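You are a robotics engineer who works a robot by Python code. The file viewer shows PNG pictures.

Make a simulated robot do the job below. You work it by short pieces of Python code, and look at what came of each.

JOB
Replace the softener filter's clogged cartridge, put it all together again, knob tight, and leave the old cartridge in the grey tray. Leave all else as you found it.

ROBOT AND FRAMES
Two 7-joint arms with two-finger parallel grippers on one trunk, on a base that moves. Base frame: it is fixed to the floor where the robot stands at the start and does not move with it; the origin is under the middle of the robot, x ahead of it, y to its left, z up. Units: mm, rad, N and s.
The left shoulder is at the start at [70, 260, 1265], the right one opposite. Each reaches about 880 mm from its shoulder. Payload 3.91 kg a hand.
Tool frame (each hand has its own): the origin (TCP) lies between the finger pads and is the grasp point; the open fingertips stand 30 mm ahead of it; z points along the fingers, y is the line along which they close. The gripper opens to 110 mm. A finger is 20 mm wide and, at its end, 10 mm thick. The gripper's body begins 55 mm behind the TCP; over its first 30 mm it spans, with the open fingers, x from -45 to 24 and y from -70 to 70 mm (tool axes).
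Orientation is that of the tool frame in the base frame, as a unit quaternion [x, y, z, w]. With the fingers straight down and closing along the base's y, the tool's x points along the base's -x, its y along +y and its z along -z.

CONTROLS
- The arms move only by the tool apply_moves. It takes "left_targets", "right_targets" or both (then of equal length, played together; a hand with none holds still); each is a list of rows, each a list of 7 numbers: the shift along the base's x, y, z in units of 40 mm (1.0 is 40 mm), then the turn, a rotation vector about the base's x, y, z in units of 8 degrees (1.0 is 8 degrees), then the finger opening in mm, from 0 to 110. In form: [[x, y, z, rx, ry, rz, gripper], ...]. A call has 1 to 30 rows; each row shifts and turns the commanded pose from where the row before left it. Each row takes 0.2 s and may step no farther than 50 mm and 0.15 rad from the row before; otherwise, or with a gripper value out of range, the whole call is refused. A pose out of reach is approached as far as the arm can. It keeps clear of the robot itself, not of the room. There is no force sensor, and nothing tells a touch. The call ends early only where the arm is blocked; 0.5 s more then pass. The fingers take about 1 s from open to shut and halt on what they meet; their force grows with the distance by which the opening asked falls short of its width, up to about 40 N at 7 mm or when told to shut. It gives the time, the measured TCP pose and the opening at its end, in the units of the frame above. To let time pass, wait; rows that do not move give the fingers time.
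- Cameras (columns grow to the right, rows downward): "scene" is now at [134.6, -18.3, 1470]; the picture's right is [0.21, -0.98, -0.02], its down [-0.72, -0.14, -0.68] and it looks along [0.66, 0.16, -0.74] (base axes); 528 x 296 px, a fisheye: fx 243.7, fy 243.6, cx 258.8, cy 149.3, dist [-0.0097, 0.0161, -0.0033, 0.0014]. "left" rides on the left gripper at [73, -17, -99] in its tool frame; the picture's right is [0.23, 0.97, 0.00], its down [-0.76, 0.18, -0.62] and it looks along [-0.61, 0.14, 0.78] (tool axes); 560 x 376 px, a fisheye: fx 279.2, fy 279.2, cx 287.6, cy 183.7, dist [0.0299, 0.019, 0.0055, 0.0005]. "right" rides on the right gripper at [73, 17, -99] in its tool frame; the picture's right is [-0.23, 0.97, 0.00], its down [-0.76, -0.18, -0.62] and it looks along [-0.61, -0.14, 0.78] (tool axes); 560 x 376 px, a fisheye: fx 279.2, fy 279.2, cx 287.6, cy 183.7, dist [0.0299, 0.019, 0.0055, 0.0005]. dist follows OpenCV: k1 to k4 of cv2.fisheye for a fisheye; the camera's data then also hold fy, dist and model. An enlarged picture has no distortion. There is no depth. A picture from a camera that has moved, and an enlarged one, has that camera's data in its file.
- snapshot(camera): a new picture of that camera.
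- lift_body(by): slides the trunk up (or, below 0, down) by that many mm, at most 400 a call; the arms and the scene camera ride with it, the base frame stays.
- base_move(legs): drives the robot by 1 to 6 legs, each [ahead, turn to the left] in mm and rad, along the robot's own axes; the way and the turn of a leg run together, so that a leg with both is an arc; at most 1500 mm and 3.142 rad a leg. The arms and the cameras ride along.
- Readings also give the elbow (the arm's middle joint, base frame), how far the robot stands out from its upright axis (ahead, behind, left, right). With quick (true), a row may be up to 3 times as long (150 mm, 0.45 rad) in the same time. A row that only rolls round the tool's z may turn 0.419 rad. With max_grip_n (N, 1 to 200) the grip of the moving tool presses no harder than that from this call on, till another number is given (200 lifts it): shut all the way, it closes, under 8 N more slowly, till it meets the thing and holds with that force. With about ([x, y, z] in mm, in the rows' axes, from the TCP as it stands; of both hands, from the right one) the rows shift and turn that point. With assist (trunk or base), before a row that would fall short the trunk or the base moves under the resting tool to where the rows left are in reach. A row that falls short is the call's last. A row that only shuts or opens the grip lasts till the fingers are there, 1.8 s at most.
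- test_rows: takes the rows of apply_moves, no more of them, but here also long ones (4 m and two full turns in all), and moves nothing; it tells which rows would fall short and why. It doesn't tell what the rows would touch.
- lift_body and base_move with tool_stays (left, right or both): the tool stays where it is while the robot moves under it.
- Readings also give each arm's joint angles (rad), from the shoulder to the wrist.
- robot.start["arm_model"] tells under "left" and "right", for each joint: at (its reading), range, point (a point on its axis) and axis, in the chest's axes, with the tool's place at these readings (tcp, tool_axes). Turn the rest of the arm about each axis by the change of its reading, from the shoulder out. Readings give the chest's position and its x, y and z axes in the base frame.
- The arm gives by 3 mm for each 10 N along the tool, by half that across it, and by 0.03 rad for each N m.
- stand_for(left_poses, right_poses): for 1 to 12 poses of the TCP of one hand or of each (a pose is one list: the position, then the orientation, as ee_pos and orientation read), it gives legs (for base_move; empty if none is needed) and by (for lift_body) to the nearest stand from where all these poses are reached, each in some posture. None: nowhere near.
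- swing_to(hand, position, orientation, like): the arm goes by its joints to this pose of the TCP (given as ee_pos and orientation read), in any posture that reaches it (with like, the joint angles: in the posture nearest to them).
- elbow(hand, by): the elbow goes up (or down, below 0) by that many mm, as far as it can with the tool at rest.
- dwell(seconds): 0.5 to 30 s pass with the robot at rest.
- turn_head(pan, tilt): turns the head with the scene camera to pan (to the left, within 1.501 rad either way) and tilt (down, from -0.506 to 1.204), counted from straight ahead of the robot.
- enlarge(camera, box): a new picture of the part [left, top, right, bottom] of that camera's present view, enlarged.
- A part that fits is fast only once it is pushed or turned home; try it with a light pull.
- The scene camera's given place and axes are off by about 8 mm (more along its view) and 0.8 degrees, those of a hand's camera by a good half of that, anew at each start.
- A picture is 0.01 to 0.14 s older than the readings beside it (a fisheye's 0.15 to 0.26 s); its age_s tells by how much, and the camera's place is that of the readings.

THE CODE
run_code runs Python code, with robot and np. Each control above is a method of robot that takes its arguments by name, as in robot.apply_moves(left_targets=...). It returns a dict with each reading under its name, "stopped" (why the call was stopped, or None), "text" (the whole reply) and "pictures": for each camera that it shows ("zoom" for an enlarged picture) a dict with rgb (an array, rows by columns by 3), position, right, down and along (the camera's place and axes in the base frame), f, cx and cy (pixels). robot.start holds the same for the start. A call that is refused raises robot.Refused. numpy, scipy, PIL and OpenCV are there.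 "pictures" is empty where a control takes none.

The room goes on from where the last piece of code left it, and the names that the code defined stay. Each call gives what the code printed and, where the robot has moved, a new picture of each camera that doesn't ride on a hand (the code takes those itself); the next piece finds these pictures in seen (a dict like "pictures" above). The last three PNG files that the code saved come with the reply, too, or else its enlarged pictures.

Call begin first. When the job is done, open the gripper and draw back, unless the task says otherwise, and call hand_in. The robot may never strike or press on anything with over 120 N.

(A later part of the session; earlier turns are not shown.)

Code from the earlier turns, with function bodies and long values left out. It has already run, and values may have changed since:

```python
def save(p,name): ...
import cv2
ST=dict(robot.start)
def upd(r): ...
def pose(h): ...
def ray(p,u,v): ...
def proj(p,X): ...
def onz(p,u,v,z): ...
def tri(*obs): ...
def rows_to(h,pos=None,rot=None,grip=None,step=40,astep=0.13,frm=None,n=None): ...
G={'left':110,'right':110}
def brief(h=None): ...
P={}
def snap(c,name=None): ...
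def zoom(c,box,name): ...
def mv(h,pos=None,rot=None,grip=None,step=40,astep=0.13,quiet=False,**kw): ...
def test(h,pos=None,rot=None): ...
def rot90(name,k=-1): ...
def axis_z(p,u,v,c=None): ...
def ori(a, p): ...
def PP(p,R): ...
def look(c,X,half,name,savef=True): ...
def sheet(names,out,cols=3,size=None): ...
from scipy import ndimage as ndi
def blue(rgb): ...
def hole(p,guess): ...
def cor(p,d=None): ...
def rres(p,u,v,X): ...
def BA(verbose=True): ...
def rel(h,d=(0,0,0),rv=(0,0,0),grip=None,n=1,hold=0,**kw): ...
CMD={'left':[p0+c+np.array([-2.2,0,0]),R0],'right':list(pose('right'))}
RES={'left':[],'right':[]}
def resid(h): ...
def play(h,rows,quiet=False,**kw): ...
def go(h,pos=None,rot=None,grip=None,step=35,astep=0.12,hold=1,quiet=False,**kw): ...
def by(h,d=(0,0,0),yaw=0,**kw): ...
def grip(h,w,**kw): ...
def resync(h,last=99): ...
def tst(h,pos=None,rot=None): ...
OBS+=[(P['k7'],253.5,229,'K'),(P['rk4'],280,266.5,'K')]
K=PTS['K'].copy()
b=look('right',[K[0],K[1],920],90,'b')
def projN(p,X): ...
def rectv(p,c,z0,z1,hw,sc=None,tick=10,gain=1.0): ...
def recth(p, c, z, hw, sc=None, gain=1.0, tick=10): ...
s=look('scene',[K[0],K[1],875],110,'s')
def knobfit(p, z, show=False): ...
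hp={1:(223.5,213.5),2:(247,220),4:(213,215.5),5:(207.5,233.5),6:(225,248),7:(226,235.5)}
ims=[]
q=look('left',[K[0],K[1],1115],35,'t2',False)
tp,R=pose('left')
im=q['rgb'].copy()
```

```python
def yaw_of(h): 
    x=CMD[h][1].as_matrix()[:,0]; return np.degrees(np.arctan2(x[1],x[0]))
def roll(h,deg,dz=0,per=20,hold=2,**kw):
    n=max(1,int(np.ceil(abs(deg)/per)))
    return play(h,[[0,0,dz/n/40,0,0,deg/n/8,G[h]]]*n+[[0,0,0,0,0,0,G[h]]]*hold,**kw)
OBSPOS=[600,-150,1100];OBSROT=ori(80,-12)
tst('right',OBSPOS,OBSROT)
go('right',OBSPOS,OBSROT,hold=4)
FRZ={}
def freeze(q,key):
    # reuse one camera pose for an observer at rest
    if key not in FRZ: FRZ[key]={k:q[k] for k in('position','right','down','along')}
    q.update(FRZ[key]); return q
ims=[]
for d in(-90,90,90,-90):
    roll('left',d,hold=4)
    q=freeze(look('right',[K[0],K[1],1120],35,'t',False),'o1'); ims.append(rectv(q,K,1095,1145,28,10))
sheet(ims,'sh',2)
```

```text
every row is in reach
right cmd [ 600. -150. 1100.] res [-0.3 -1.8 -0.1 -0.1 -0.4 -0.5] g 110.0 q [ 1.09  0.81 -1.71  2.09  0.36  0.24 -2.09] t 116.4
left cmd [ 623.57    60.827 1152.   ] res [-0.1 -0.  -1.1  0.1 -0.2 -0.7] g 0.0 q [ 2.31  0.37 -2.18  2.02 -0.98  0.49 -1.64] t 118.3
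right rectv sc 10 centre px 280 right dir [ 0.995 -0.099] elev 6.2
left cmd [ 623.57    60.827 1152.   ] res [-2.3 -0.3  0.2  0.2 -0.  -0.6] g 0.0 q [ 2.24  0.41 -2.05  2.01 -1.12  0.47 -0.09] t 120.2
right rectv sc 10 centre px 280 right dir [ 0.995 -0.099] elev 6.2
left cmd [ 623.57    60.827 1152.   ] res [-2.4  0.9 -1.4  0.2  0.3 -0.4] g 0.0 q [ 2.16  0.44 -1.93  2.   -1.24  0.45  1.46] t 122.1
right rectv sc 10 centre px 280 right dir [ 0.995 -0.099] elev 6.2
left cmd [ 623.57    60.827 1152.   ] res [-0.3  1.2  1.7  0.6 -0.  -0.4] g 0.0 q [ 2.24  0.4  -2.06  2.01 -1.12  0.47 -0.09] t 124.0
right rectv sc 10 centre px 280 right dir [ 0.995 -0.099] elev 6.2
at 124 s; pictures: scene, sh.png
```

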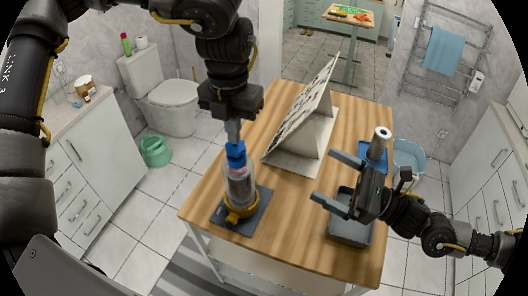

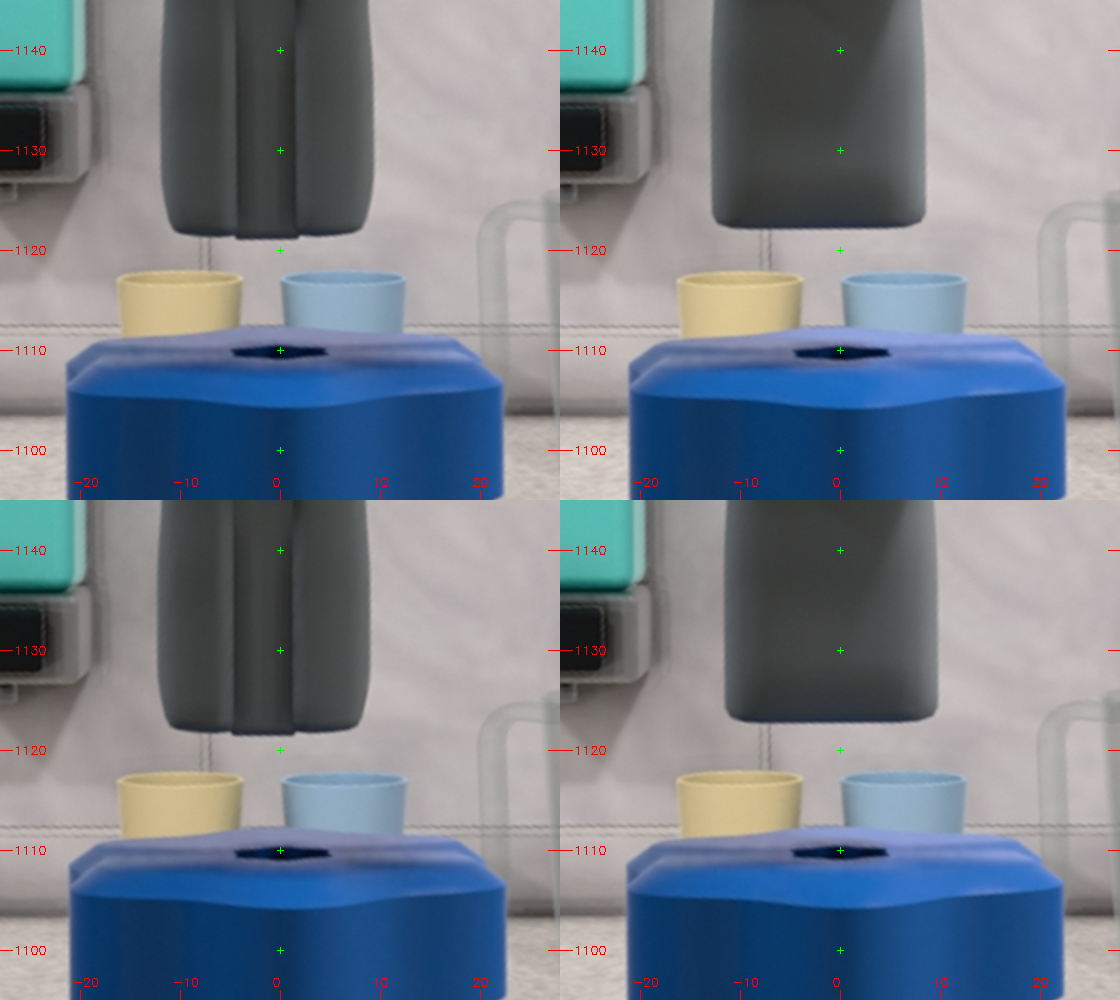

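```python
ims=[]
go('left',[K[0]+1.8,K[1],1146],ori(20,90),hold=4)
for d in(0,-90):
    if d: roll('left',d,hold=4)
    q=freeze(look('right',[K[0],K[1],1120],35,'t',False),'o1'); ims.append(rectv(q,K,1095,1145,28,10))
    q=freeze(look('scene',[K[0],K[1],1120],45,'t',False),'s1'); ims.append(rectv(q,K,1085,1150,28,7.7))
sheet(ims,'sh',2)
```

```text
left cmd [ 625.37    60.827 1146.   ] res [-0.9  0.4 -0.9  0.3  0.2 -0.7] g 0.0 q [ 2.21  0.41 -2.03  2.   -1.14  0.46  0.33] t 125.7
right rectv sc 10 centre px 280 right dir [ 0.995 -0.099] elev 6.2
scene rectv sc 7.7 centre px 215.6 right dir [ 0.419 -0.908] elev 43.6
left cmd [ 625.37    60.827 1146.   ] res [-1.1  1.1 -0.   0.  -0.2 -0.6] g 0.0 q [ 2.28  0.38 -2.15  2.02 -1.01  0.47 -1.22] t 127.6
right rectv sc 10 centre px 280 right dir [ 0.995 -0.099] elev 6.2
scene rectv sc 7.7 centre px 215.6 right dir [ 0.419 -0.908] elev 43.6
at 128 s; pictures: scene, sh.png
```

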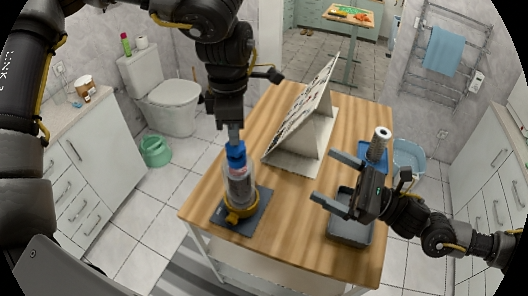

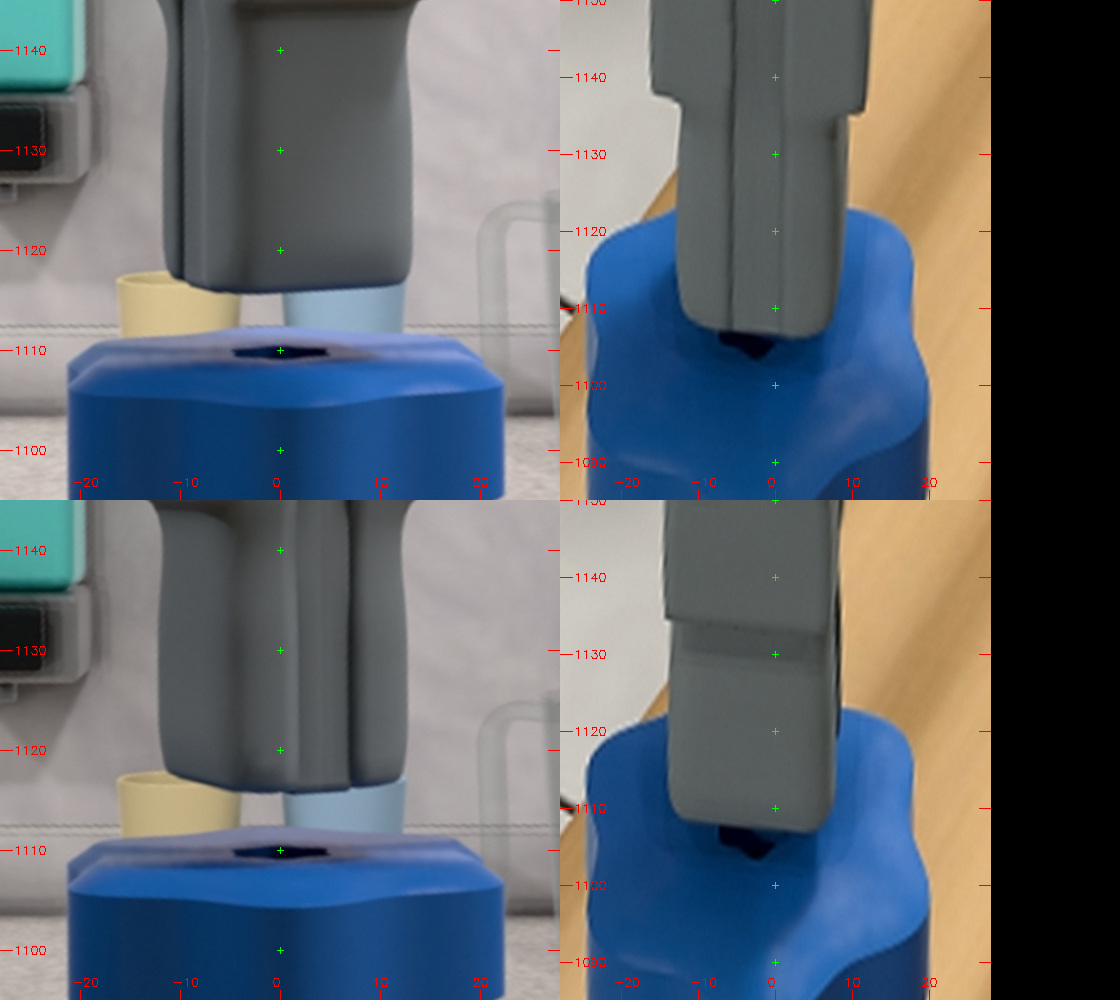

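```python
AX=np.array([625.3,60.8])
grip('left',70)
roll('left',-82)
print(yaw_of('left'))
go('left',[*AX,1121.5],ori(-152,90),hold=3,step=12)
def views(zc=1095,hw=40,h=45,tag=''):
    q=freeze(look('right',[K[0],K[1],zc],max(hw,h)*1.15,'t',False),OKEY); i1=rectv(q,K,zc-h,zc+h,hw,560/(2*h))
    q=freeze(look('scene',[K[0],K[1],zc],max(hw,h)*1.15,'t2',False),SKEY); i2=rectv(q,K,zc-h,zc+h,hw,560/(2*h))
    return [i1,i2]
OKEY='o1';SKEY='s1'
ims=views()
b0=look('scene',[K[0],K[1],875],110,'b0',False)
grip('left',0)
ims+=views()
roll('left',30,per=6,hold=3)
ims+=views()
b1=look('scene',[K[0],K[1],875],110,'b1',False)
sheet(ims,'sh',2);sheet(['b0','b1'],'sh2',2)
```

```text
left cmd [ 625.37    60.827 1146.   ] res [-1.6  1.4  0.4  0.1 -0.1 -0.6] g 69.9 q [ 2.28  0.38 -2.15  2.02 -1.01  0.48 -1.21] t 129.0
left cmd [ 625.37    60.827 1146.   ] res [-1.5 -0.  -0.2 -0.2  0.2 -0.7] g 69.9 q [ 2.35  0.34 -2.27  2.02 -0.88  0.5  -2.62] t 130.7
-152.0
left cmd [ 625.3   60.8 1121.5] res [-0.9 -1.4 -1.1 -0.2  0.3 -0.5] g 69.9 q [ 2.3   0.33 -2.28  2.03 -0.87  0.44 -2.61] t 131.9
right rectv sc 6.222 centre px 248.9 right dir [ 0.995 -0.099] elev 10.4
scene rectv sc 6.222 centre px 248.9 right dir [ 0.419 -0.908] elev 45.4
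left cmd [ 625.3   60.8 1121.5] res [-1.1  0.4 -1.1 -0.3  0.1 -0.3] g 44.7 q [ 2.3   0.34 -2.28  2.03 -0.87  0.43 -2.61] t 133.2
right rectv sc 6.222 centre px 248.9 right dir [ 0.995 -0.099] elev 10.4
scene rectv sc 6.222 centre px 248.9 right dir [ 0.419 -0.908] elev 45.4
left cmd [ 625.3   60.8 1121.5] res [-1.1  0.3 -1.  -0.3 -0.  -0.6] g 44.7 q [ 2.27  0.35 -2.24  2.03 -0.91  0.42 -2.1 ] t 134.9
right rectv sc 6.222 centre px 248.9 right dir [ 0.995 -0.099] elev 10.4
scene rectv sc 6.222 centre px 248.9 right dir [ 0.419 -0.908] elev 45.4
at 135 s; pictures: scene, sh.png, sh2.png
```

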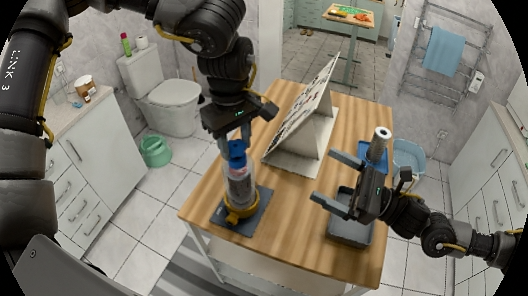

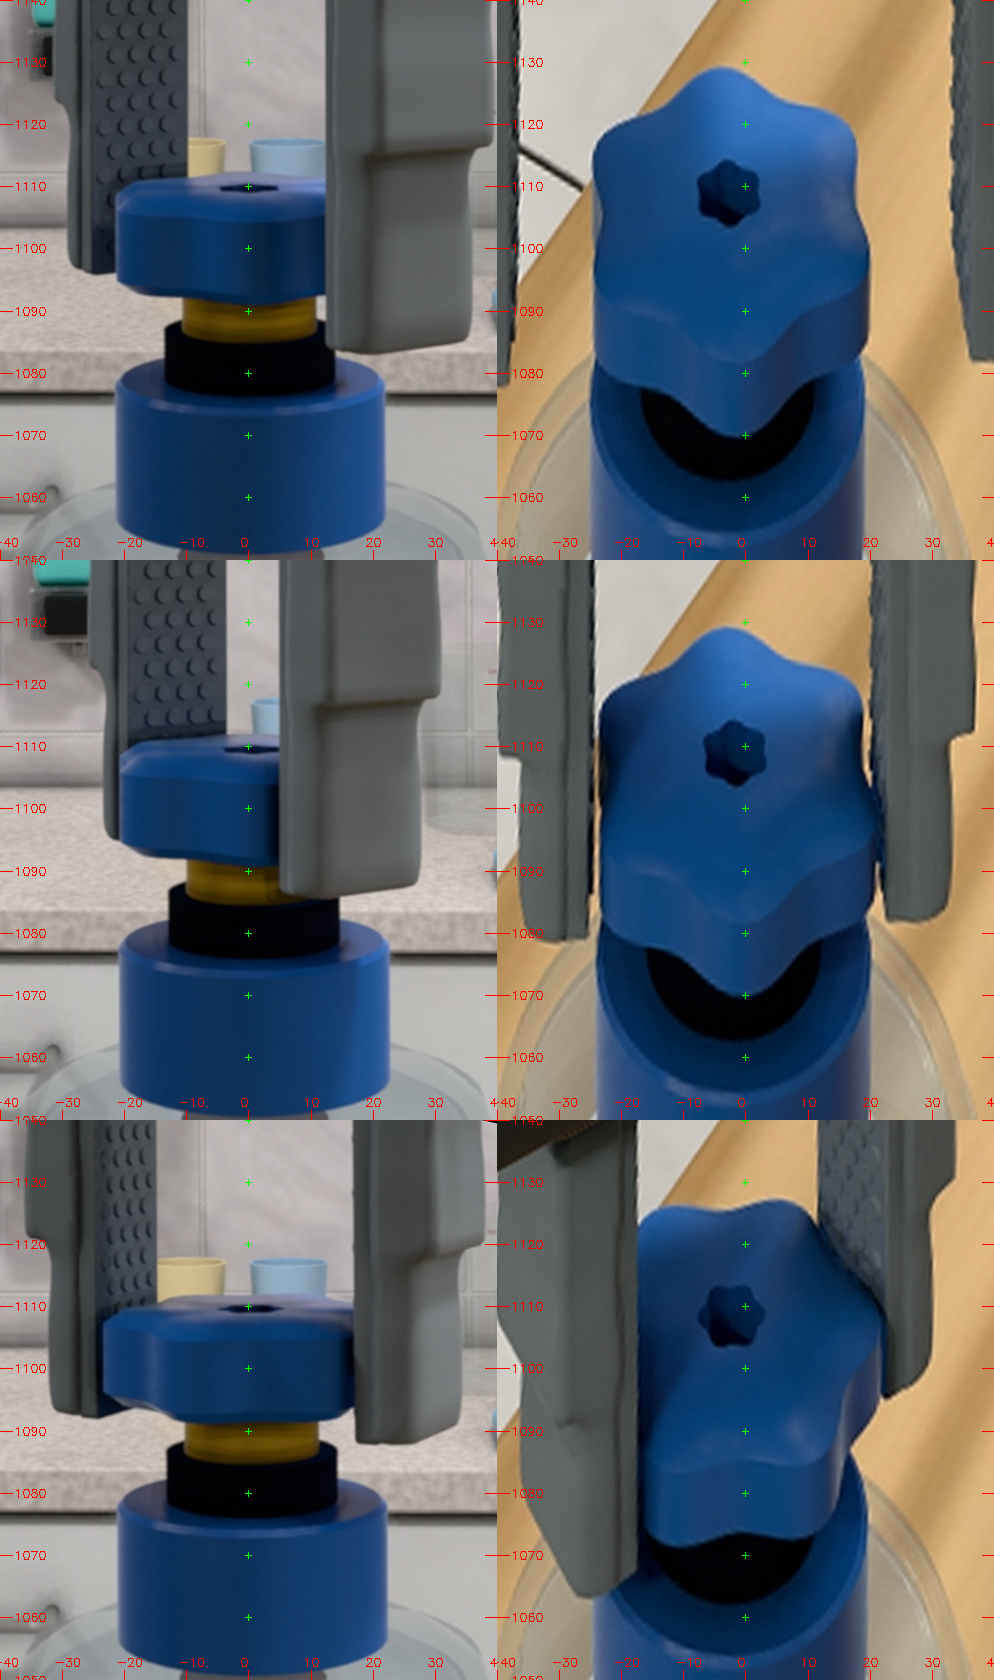

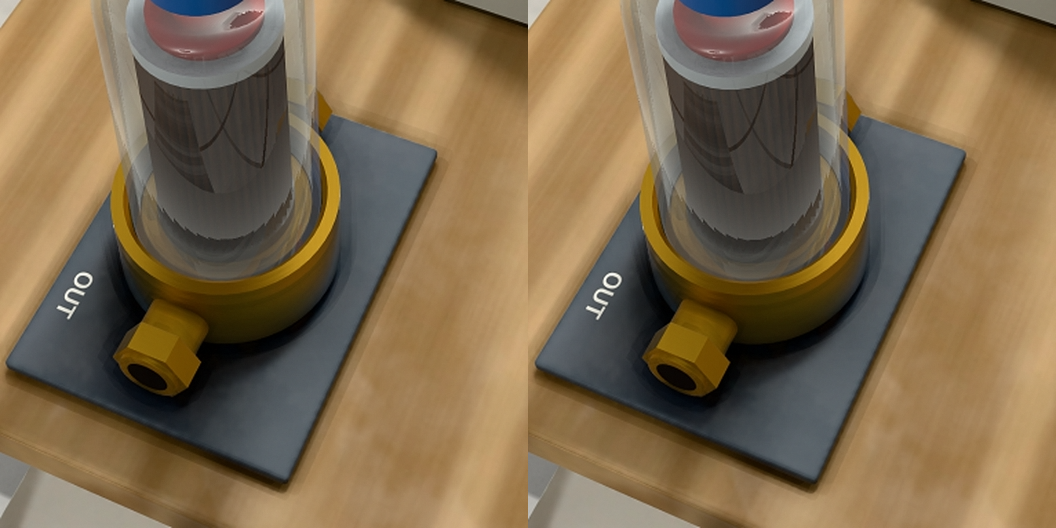

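```python
TURN=30
roll('left',270,dz=1.0,per=12,hold=3);TURN+=270
ims=views()
grip('left',70)
roll('left',-300,per=22,hold=3)
ims+=views()
sheet(ims,'sh',2)
```

```text
left cmd [ 625.3   60.8 1122.5] res [-1.1  1.  -1.6 -0.   0.3 -0.2] g 44.7 q [ 2.11  0.44 -1.95  2.01 -1.21  0.38  2.57] t 140.2
right rectv sc 6.222 centre px 248.9 right dir [ 0.995 -0.099] elev 10.4
scene rectv sc 6.222 centre px 248.9 right dir [ 0.419 -0.908] elev 45.4
left cmd [ 625.3   60.8 1122.5] res [-1.1 -0.1 -0.9 -0.   0.3 -0.4] g 69.9 q [ 2.1   0.44 -1.95  2.01 -1.21  0.38  2.57] t 141.2
left cmd [ 625.3   60.8 1122.5] res [-1.5 -0.2 -0.6 -0.1 -0.  -0.5] g 69.9 q [ 2.29  0.34 -2.26  2.03 -0.89  0.43 -2.62] t 144.7
right rectv sc 6.222 centre px 248.9 right dir [ 0.995 -0.099] elev 10.4
scene rectv sc 6.222 centre px 248.9 right dir [ 0.419 -0.908] elev 45.4
at 145 s; pictures: scene, sh.png
```

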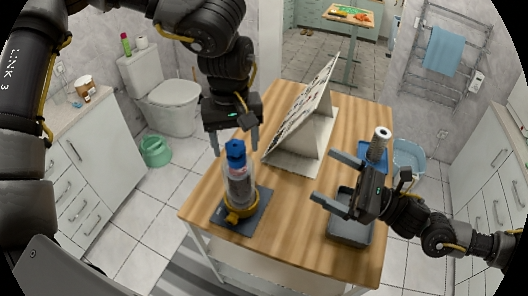

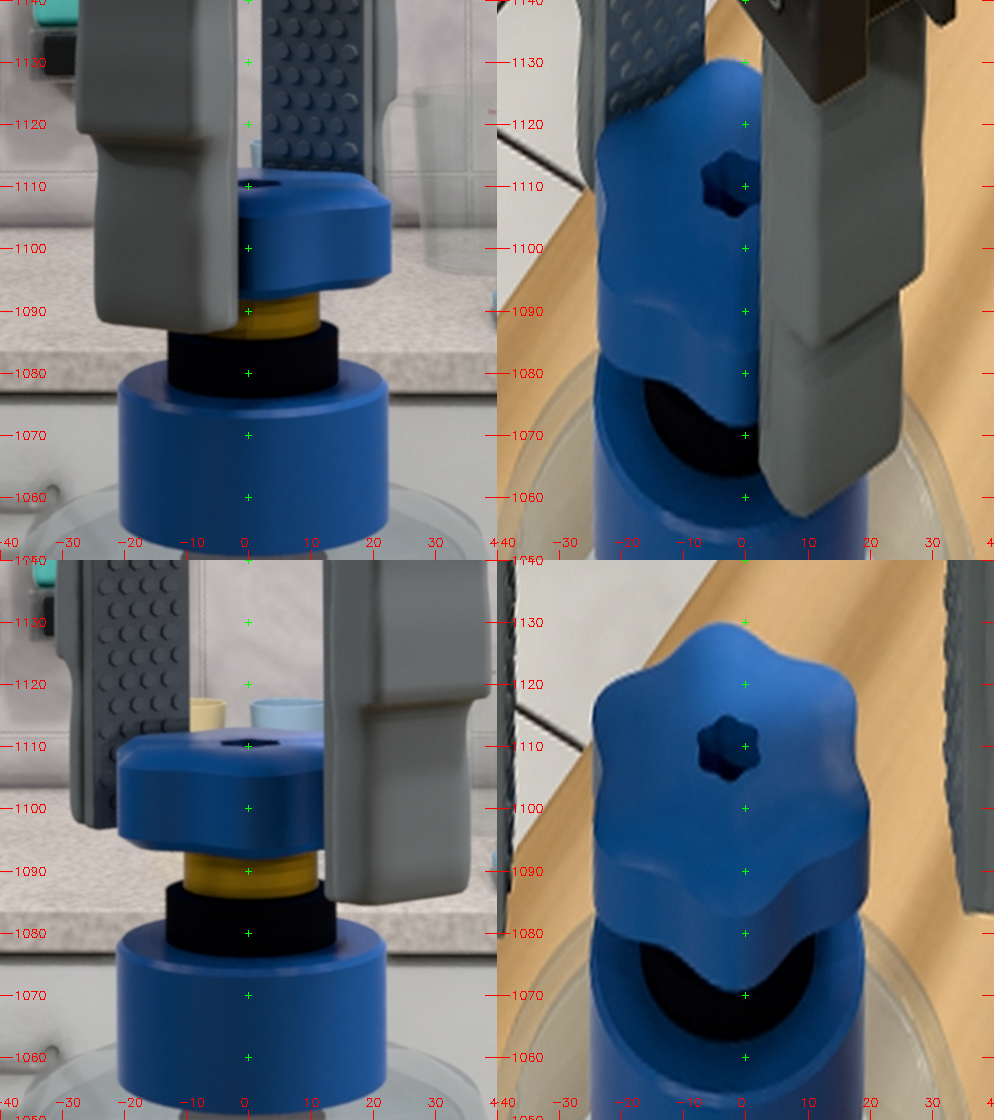

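```python
import io,contextlib
def quietly(f,*a,**k):
    with contextlib.redirect_stdout(io.StringIO()): return f(*a,**k)
def rview(zc=1100,hw=30,h=30,sc=10):
    q=freeze(look('right',[K[0],K[1],zc],max(hw,h)*1.2,'t',False),OKEY); return quietly(rectv,q,K,zc-h,zc+h,hw,sc)
def knobtop(im,zc=1100,hw=30,h=30,sc=10,s0=10,s1=14):
    hsv=cv2.cvtColor(im,cv2.COLOR_RGB2HSV); m=(hsv[...,0]>100)&(hsv[...,0]<125)&(hsv[...,1]>150)&(hsv[...,2]>60)
    col=m[:,int((19+hw)*sc):int((21+hw)*sc)].mean(1)>0.5
    lab,n=ndi.label(col); segs=[(zc+h-s[0].start/sc,zc+h-s[0].stop/sc) for s in ndi.find_objects(lab) if s[0].stop-s[0].start>4*sc]
    return np.round(segs,1).tolist()
def unstroke():
    global TURN
    grip('left',0,quiet=True)
    r=roll('left',300,dz=0.83,per=15,hold=3,quiet=True);TURN+=300
    i1=rview();a1=knobtop(i1)
    by('left',(0,0,2.0),hold=4,quiet=True)
    i2=rview();a2=knobtop(i2)
    print(TURN,'z',CMD['left'][0][2],a1,a2,resid('left').round(1),ST['left_grip_width'])
    return i1,i2,a1,a2
i1,i2,a1,a2=unstroke()
sheet([i1,i2],'sh',2)
```

```text
600 z 1125.3299999999997 [[1110.4, 1096.5], [1077.4, 1072.2]] [[1109.9, 1096.3], [1077.3, 1072.2]] [-1.1  0.9 -2.8 -0.1  0.  -0.5] 44.9
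at 152 s; pictures: scene, sh.png
```

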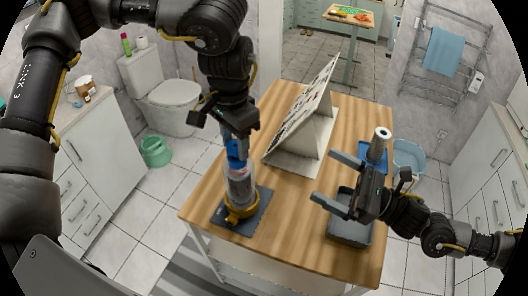

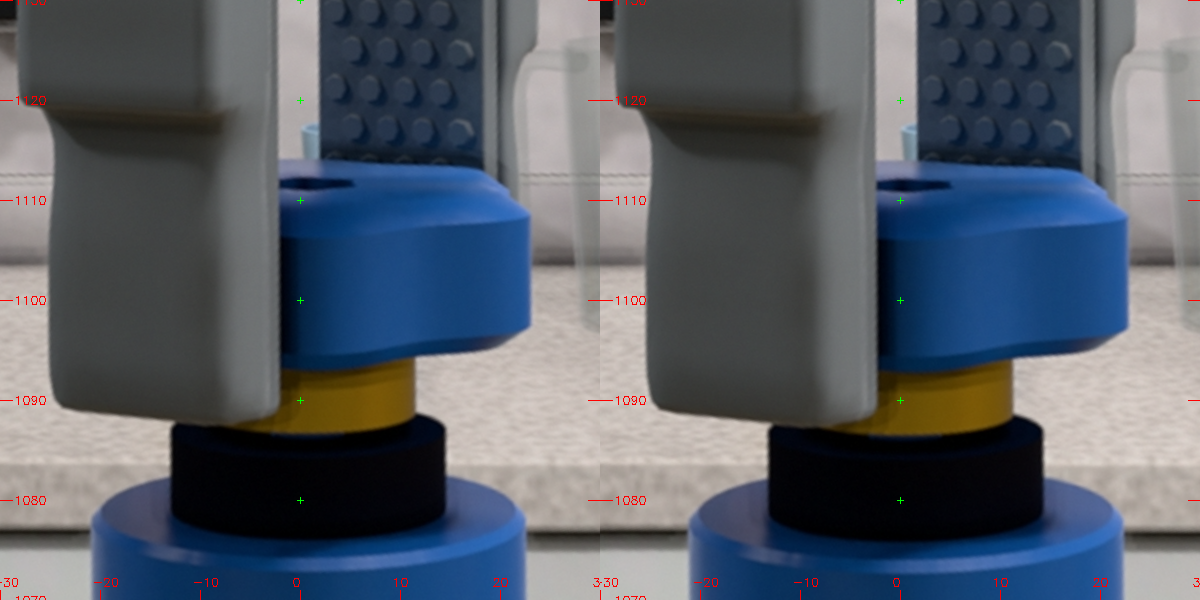

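```python
def reset_stroke():
    by('left',(0,0,-2.0),hold=2,quiet=True)
    grip('left',70,quiet=True)
    return roll('left',-300,per=22,hold=2,quiet=True)
ims=[]
for k in range(3):
    r=reset_stroke()
    if r['bad']:break
    i1,i2,a1,a2=unstroke(); ims+=[i1,i2]
    if a2[0][1]-a1[0][1]>0.8: print('FREE');break
sheet(ims[-4:],'sh',2)
```

```text
900 z 1126.1600000000005 [[1111.1, 1097.6], [1077.5, 1072.2]] [[1111.1, 1097.7], [1077.6, 1072.2]] [-1.2 -0.1 -2.7  0.1  0.2 -0.5] 44.6
1200 z 1126.9900000000014 [[1112.2, 1098.7], [1077.5, 1072.2]] [[1112.0, 1098.9], [1077.8, 1072.2]] [-1.3  1.  -5.   0.   0.1 -0.5] 44.7
1500 z 1127.8200000000022 [[1113.2, 1099.5], [1077.5, 1072.2]] [[1113.3, 1099.4], [1077.6, 1072.2]] [-2.2  1.1 -5.6  0.1  0.4 -0.3] 44.6
at 188 s; pictures: scene, sh.png
```

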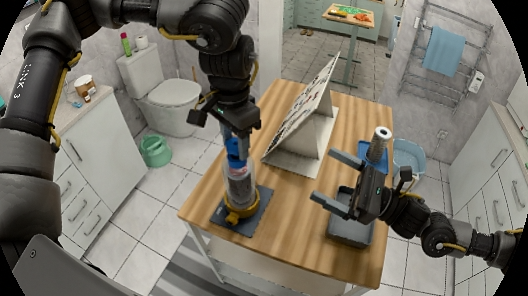

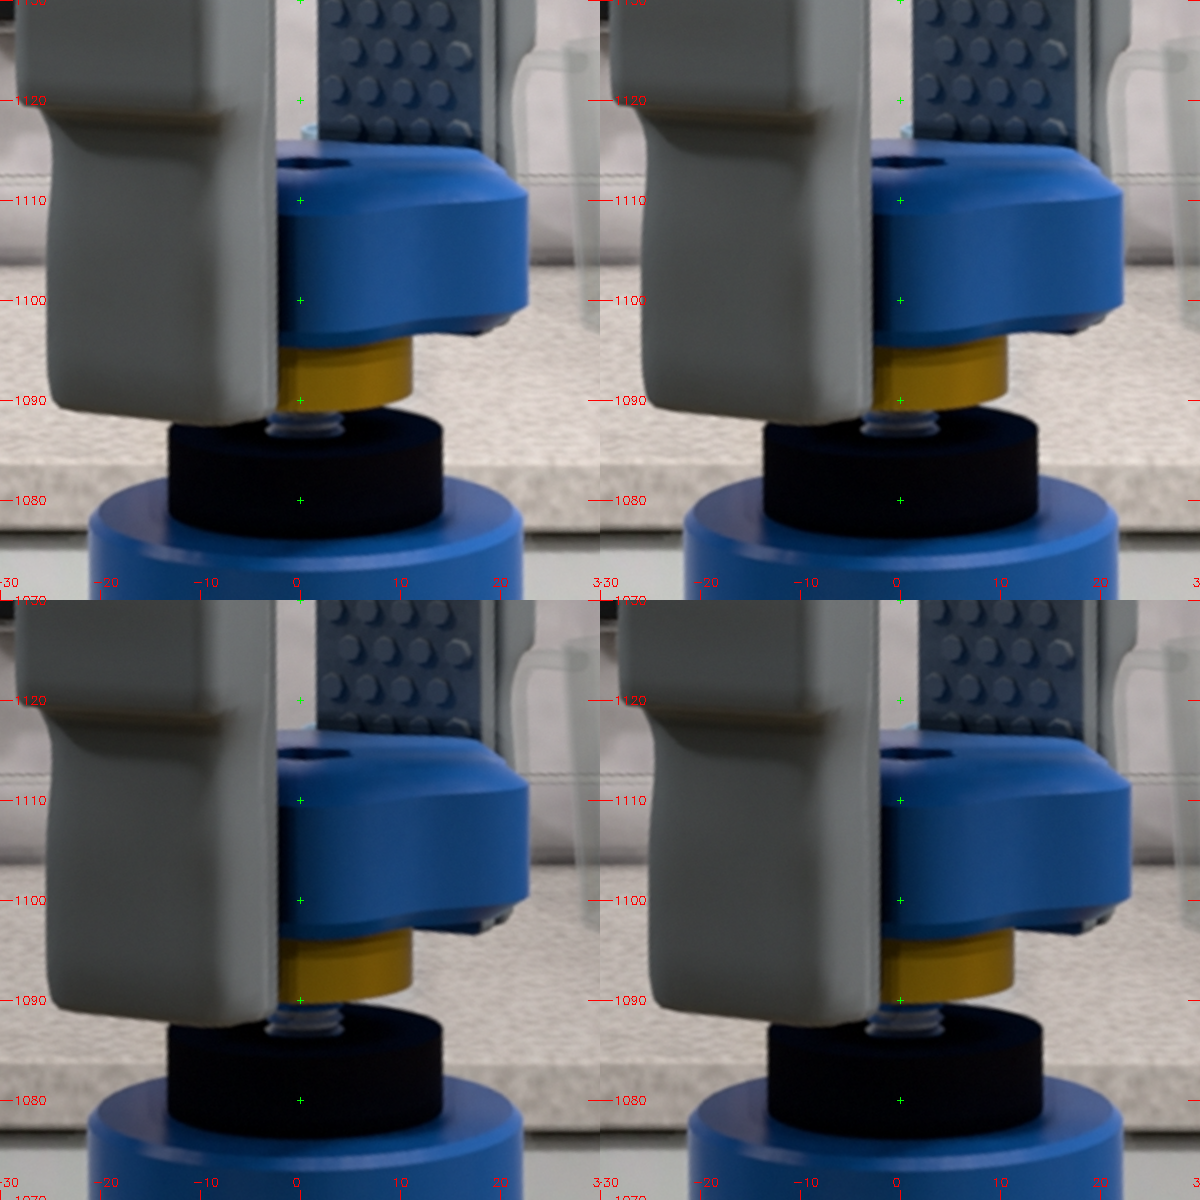

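```python
grip('left',70)
RES['left']=[]
for i in range(5): roll('left',-60,per=22,hold=2)
sheet(views(),'sh',2)
```

```text
left cmd [ 625.3    60.8  1127.82] res [-1.3 -0.4 -4.2 -0.   0.3 -0.6] g 69.6 q [ 2.12  0.43 -1.97  2.01 -1.19  0.39  2.57] t 189.4
left cmd [ 625.3    60.8  1127.82] res [-1.4 -0.1 -4.4  0.2  0.2 -0.8] g 69.6 q [ 2.17  0.4  -2.05  2.01 -1.11  0.4   1.53] t 190.5
left cmd [ 625.3    60.8  1127.82] res [-0.4 -0.5 -4.2  0.5 -0.  -0.6] g 69.6 q [ 2.22  0.38 -2.13  2.02 -1.03  0.42  0.5 ] t 191.6
left cmd [ 625.3    60.8  1127.82] res [-0.4 -0.7 -4.5  0.4 -0.1 -0.9] g 69.6 q [ 2.27  0.35 -2.22  2.03 -0.94  0.43 -0.53] t 192.7
left cmd [ 625.3    60.8  1127.82] res [-0.5 -0.7 -4.1 -0.1 -0.2 -0.6] g 69.6 q [ 2.28  0.35 -2.24  2.03 -0.91  0.43 -1.57] t 193.8
left cmd [ 625.3    60.8  1127.82] res [-0.4 -0.7 -3.6 -0.2 -0.1 -0.6] g 69.6 q [ 2.29  0.34 -2.25  2.03 -0.89  0.43 -2.62] t 195.3
right rectv sc 6.222 centre px 248.9 right dir [ 0.995 -0.099] elev 10.4
scene rectv sc 6.222 centre px 248.9 right dir [ 0.419 -0.908] elev 45.4
at 195 s; pictures: scene, sh.png
```

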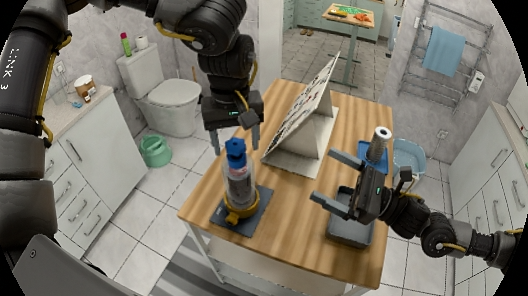

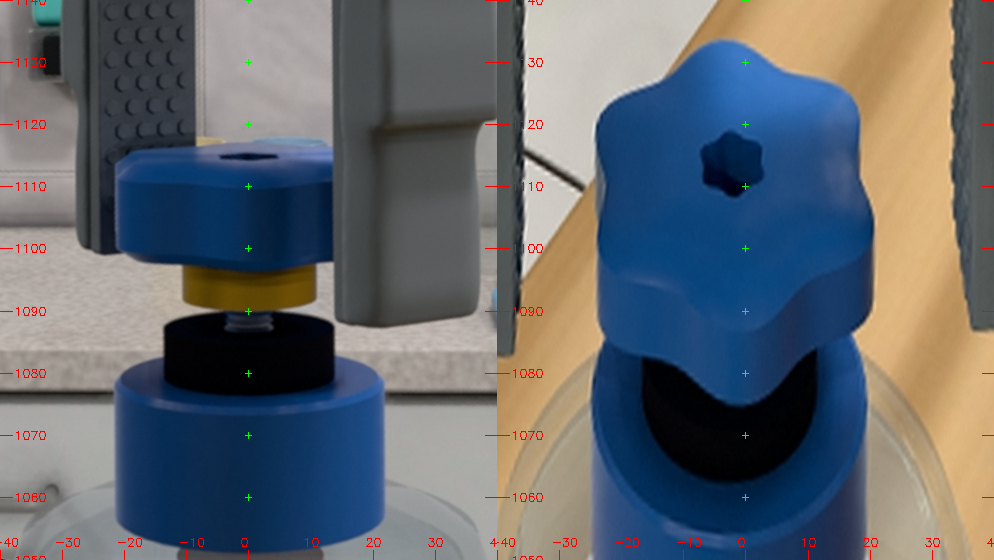

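```python
AXR=np.array([624.2,61.1])
def knobz(): return 1120.7+TURN/360*1.25
def recentre(z,a):
    quietly(resync,'left'); go('left',[*AXR,z],ori(a,90),hold=2,quiet=True)
def unstroke():
    global TURN
    grip('left',0,quiet=True)
    r=roll('left',300,dz=1.2,per=15,hold=3,quiet=True);TURN+=300
    i1=rview();a1=knobtop(i1)
    by('left',(0,0,2.0),hold=4,quiet=True)
    i2=rview();a2=knobtop(i2)
    print(TURN,'z',round(CMD['left'][0][2],1),a1,a2,resid('left').round(1),ST['left_grip_width'])
    return i1,i2,a1,a2
def reset_stroke():
    grip('left',70,quiet=True);RES['left']=[]
    for i in range(5): r=roll('left',-60,per=22,hold=2,quiet=True)
    recentre(knobz(),-152); return r
recentre(knobz(),-152)
ims=[]
for k in range(3):
    i1,i2,a1,a2=unstroke(); ims+=[i1,i2]
    if a2[0][1]-a1[0][1]>0.6: print('FREE');break
    if k<2 and reset_stroke()['bad']:break
sheet(ims[-4:],'sh',2)
```

```text
1800 z 1129.1 [[1114.1, 1100.8], [1078.1, 1072.2]] [[1116.1, 1103.3], [1078.0, 1072.2]] [-1.4  1.  -0.6 -0.   0.3  0.1] 44.9
FREE
at 203 s; pictures: scene, sh.png
```

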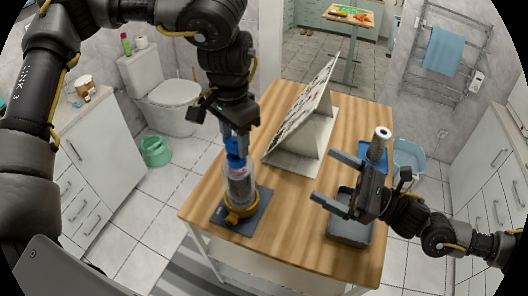

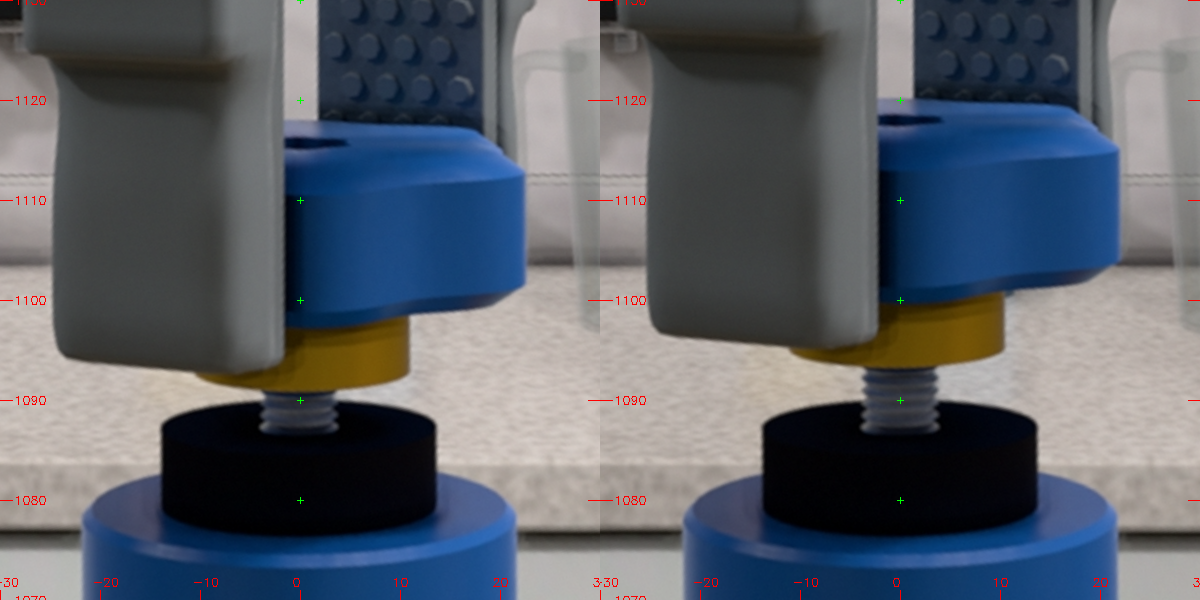

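```python
by('left',(0,0,10),step=4,hold=3)
i1=rview(1105)
by('left',(0,0,15),step=8,hold=3)
ims=views(1105,35,40)
sheet([i1]+ims,'sh',3)
go('left',[*AXR,1190],None)
roll('left',-148)
sp=look('scene',[680,-40,865],200,'sp')
lp=look('left',[660,0,865],130,'lp')
```

```text
left cmd [ 624.2     61.1   1139.108] res [-0.1 -0.2 -1.1 -0.   0.3  0.1] g 44.9 q [ 2.12  0.44 -1.91  2.   -1.25  0.42  2.56] t 204.1
left cmd [ 624.2     61.1   1154.108] res [-2.1 -0.5  0.6 -0.2  0.3  0.1] g 44.9 q [ 2.19  0.43 -1.96  1.99 -1.21  0.47  2.56] t 205.2
right rectv sc 7.0 centre px 245.0 right dir [ 0.995 -0.099] elev 8.7
scene rectv sc 7.0 centre px 245.0 right dir [ 0.419 -0.908] elev 44.6
left cmd [ 624.2   61.1 1190. ] res [ 1.1  0.3 -1.3 -0.1  0.4  0.1] g 44.9 q [ 2.26  0.43 -1.96  1.95 -1.23  0.55  2.53] t 206.3
left cmd [ 624.2   61.1 1190. ] res [ 0.9 -1.1  0.3  0.7  0.   0.2] g 44.9 q [ 2.41  0.35 -2.2   1.98 -0.98  0.6   0.  ] t 208.4
at 208 s; pictures: scene, sh.png, sp.png, lp.png
```

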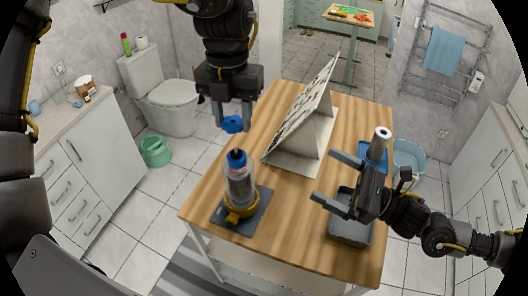

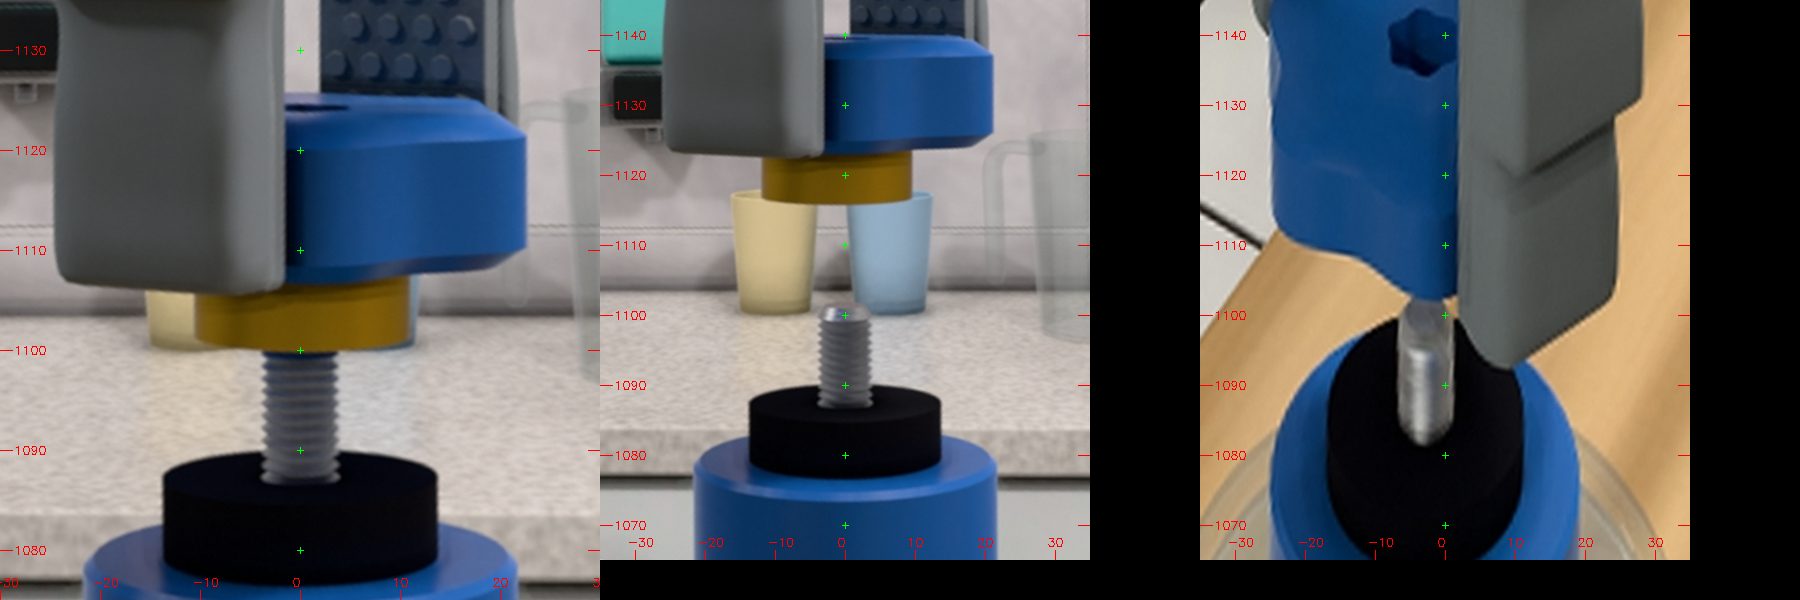

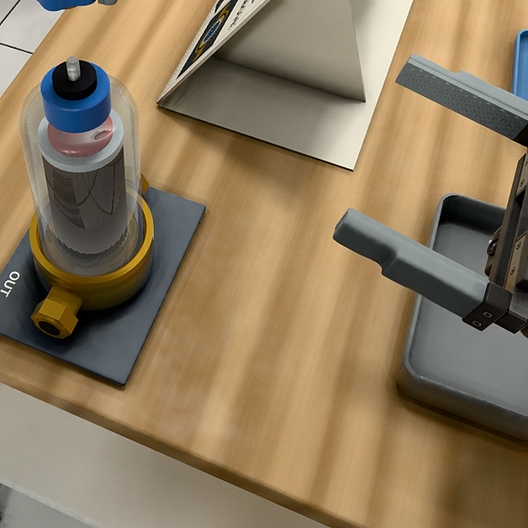

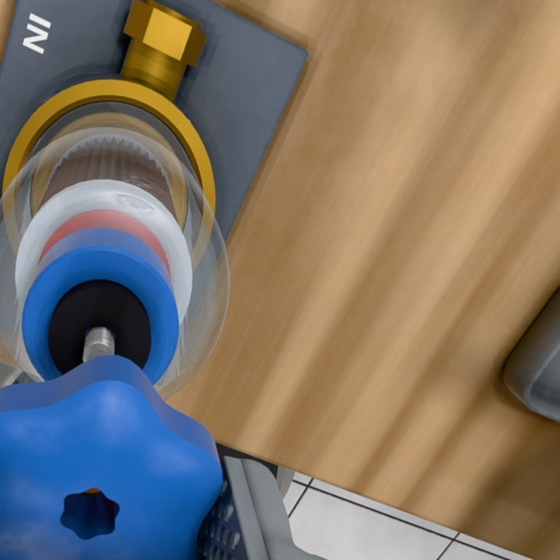

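```python
print('plate FR',tri((cor(sp),206,206),(cor(lp),308,50)))
print('plate NR',tri((cor(sp),123,383),(cor(s),287,482),(cor(b),96,572)))
print('plate NL',tri((cor(s),7,365),(cor(b),100,336)))
go('right',[570,-290,1130],ori(80,10),hold=3)
rp=look('right',[680,-30,865],170,'rp')
f=snap('scene','sf');f['cam']='scene'
sheet([recth(f,[720,-60],862,330,1.2,tick=50)],'sh')
for pp,a_ in(([570,-70,900],0),([650,-80,900],0),([765,125,1035],0),([765,125,1295],0),([624,61,1295],0)):
    print(pp,robot.stand_for(left_poses=[PP(pp,ori(a_,90))])['text'].replace('\n',' '))
```

```text
plate FR (array([698.178, -10.951, 867.383]), [0.6, 0.6])
plate NR (array([532.928,  11.687, 862.692]), [0.6, 1.9, 2.5])
plate NL (array([549.996, 141.816, 861.043]), [2.7, 2.7])
right cmd [ 570. -290. 1130.] res [-1.4 -1.7 -1.2 -0.2 -0.2 -0.3] g 110.0 q [ 1.4   1.27 -1.69  2.29 -0.12  0.33 -1.89] t 210.5
scene recth sc 1.2 centre px 396.0
[570, -70, 900] legs: [] by: 0.0
[650, -80, 900] legs: [] by: 0.0
[765, 125, 1035] legs: [] by: 0.0
[765, 125, 1295] legs: [] by: 100.0
[624, 61, 1295] legs: [] by: 0.0
at 211 s; pictures: scene, rp.png, sf.png, sh.png
```

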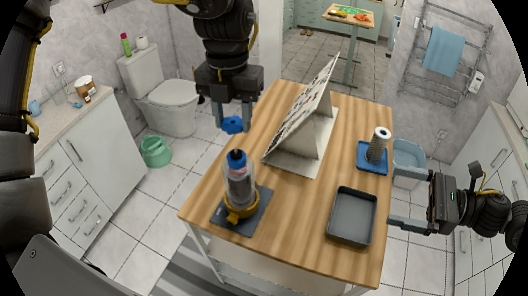

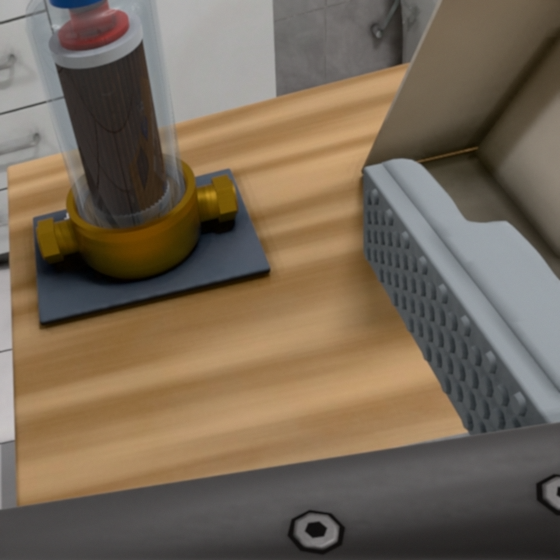

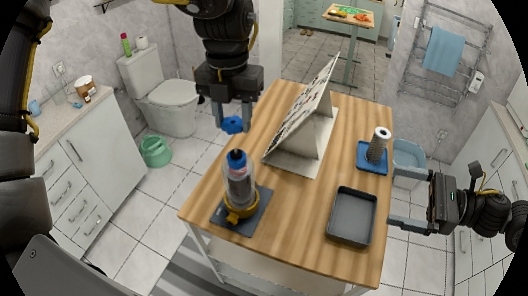

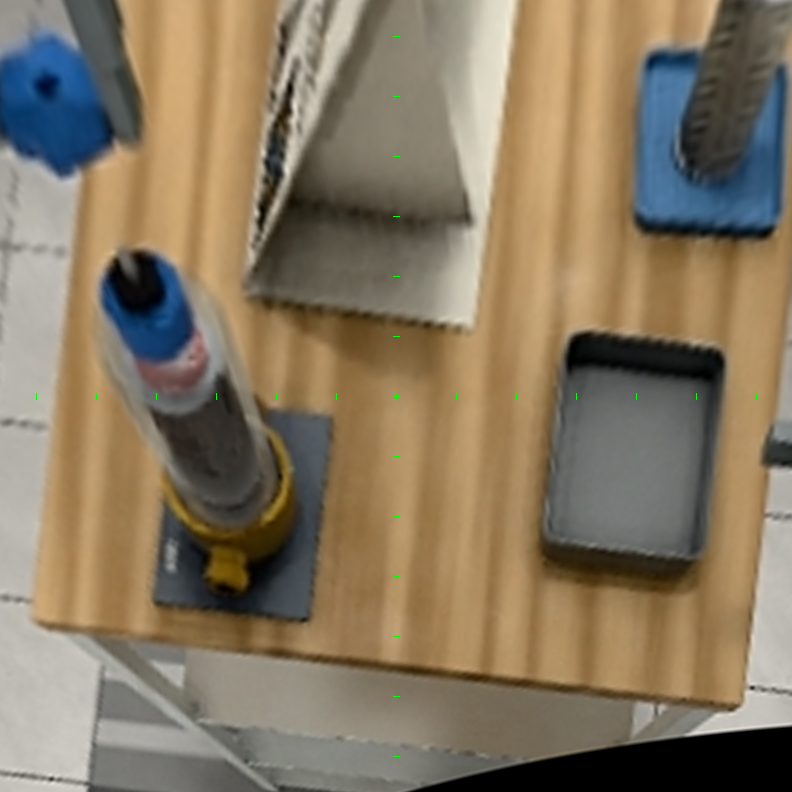

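```python
PK=np.array([565,-80.])
go('left',[*PK,1190],ori(0,90))
go('left',[*PK,1000],ori(0,90),hold=2);print(ST['left_elbow'])
l6=look('left',[545,0,866],60,'l6')
go('left',[*PK,925],ori(0,90),hold=3,step=20)
sq=look('scene',[*PK,880],70,'sq');rq=look('right',[*PK,880],60,'rq')
```

```text
left cmd [ 565.  -80. 1190.] res [-0.5  1.3 -0.7  0.5  0.  -0.2] g 44.9 q [ 2.37  0.09 -1.96  1.98 -0.94  0.61  0.38] t 212.3
left cmd [ 565.  -80. 1000.] res [ 1.   2.6  0.   0.6  0.  -0.2] g 44.9 q [ 2.   -0.04 -2.16  2.   -0.84  0.16  0.4 ] t 214.2
[573.8, 139.0, 1408.2]
left cmd [565. -80. 925.] res [ 0.   0.8  1.3  0.6  0.  -0.1] g 44.9 q [ 1.81 -0.07 -2.21  1.92 -0.86  0.02  0.35] t 215.7
at 216 s; pictures: scene, l6.png, sq.png, rq.png
```

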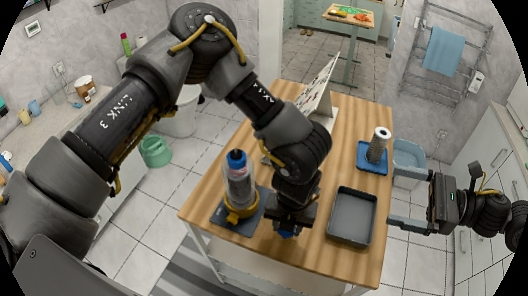

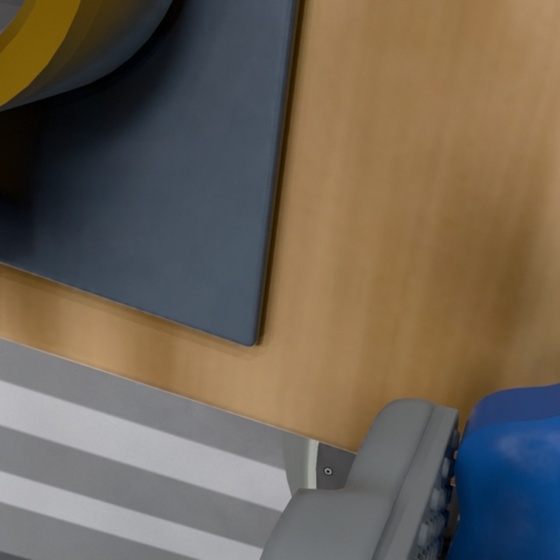

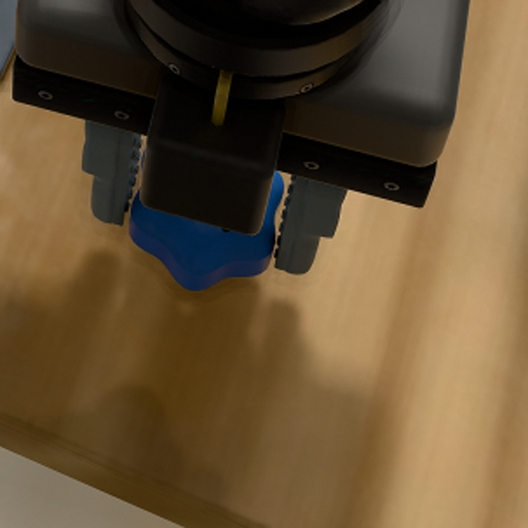

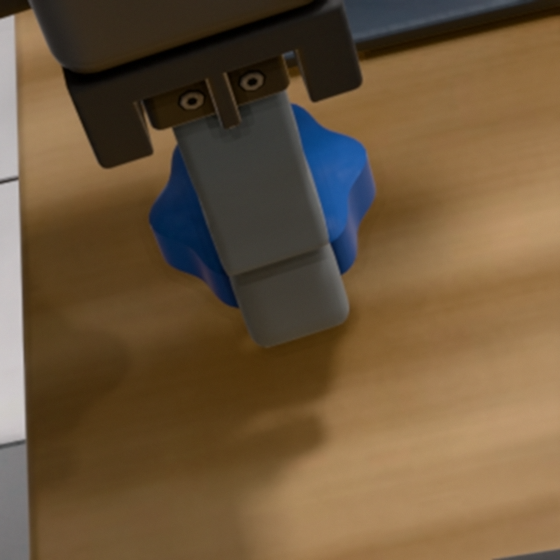

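```python
print('plate NR',tri((cor(sp),123,383),(cor(l6),255,346),(cor(rp),41,322)))
print('plate FR',tri((cor(sp),206,206),(cor(lp),308,50),(cor(rp),269,270)))
def lower(h,zmin,step=1.5,thr=1.8,base=None):
    log=[];base=np.mean([r[2] for r in RES[h][-3:]]) if base is None else base;n=0
    while CMD[h][0][2]>zmin:
        r=by(h,(0,0,-step),hold=2,quiet=True); e=resid(h)[2]-base; log.append((round(CMD[h][0][2],1),round(e,1)))
        if r['bad']:break
        n=n+1 if e>thr else 0
        if n>=2 or e>thr+1.7:break
    print(' '.join(f'{a}:{b}' for a,b in log),'| reading z',pose(h)[0][2]); return log
go('left',[*PK,910],hold=3,step=8)
lower('left',888)
rq=look('right',[*PK,880],60,'rq')
```

```text
plate NR (array([532.991,   9.71 , 863.637]), [1.9, 2.8, 3.4])
plate FR (array([700.223, -11.568, 863.647]), [1.7, 1.8, 2.0])
left cmd [565. -80. 910.] res [-0.2 -0.2  0.6  0.6  0.  -0.1] g 44.8 q [ 1.78 -0.08 -2.23  1.89 -0.85 -0.    0.33] t 217.2
908.5:0.4 907.0:-0.2 905.5:-0.0 904.0:-0.0 902.5:-0.4 901.0:-1.6 899.5:0.3 898.0:0.8 896.5:2.2 895.0:3.7 | reading z 899.3
at 224 s; pictures: scene, rq.png
```

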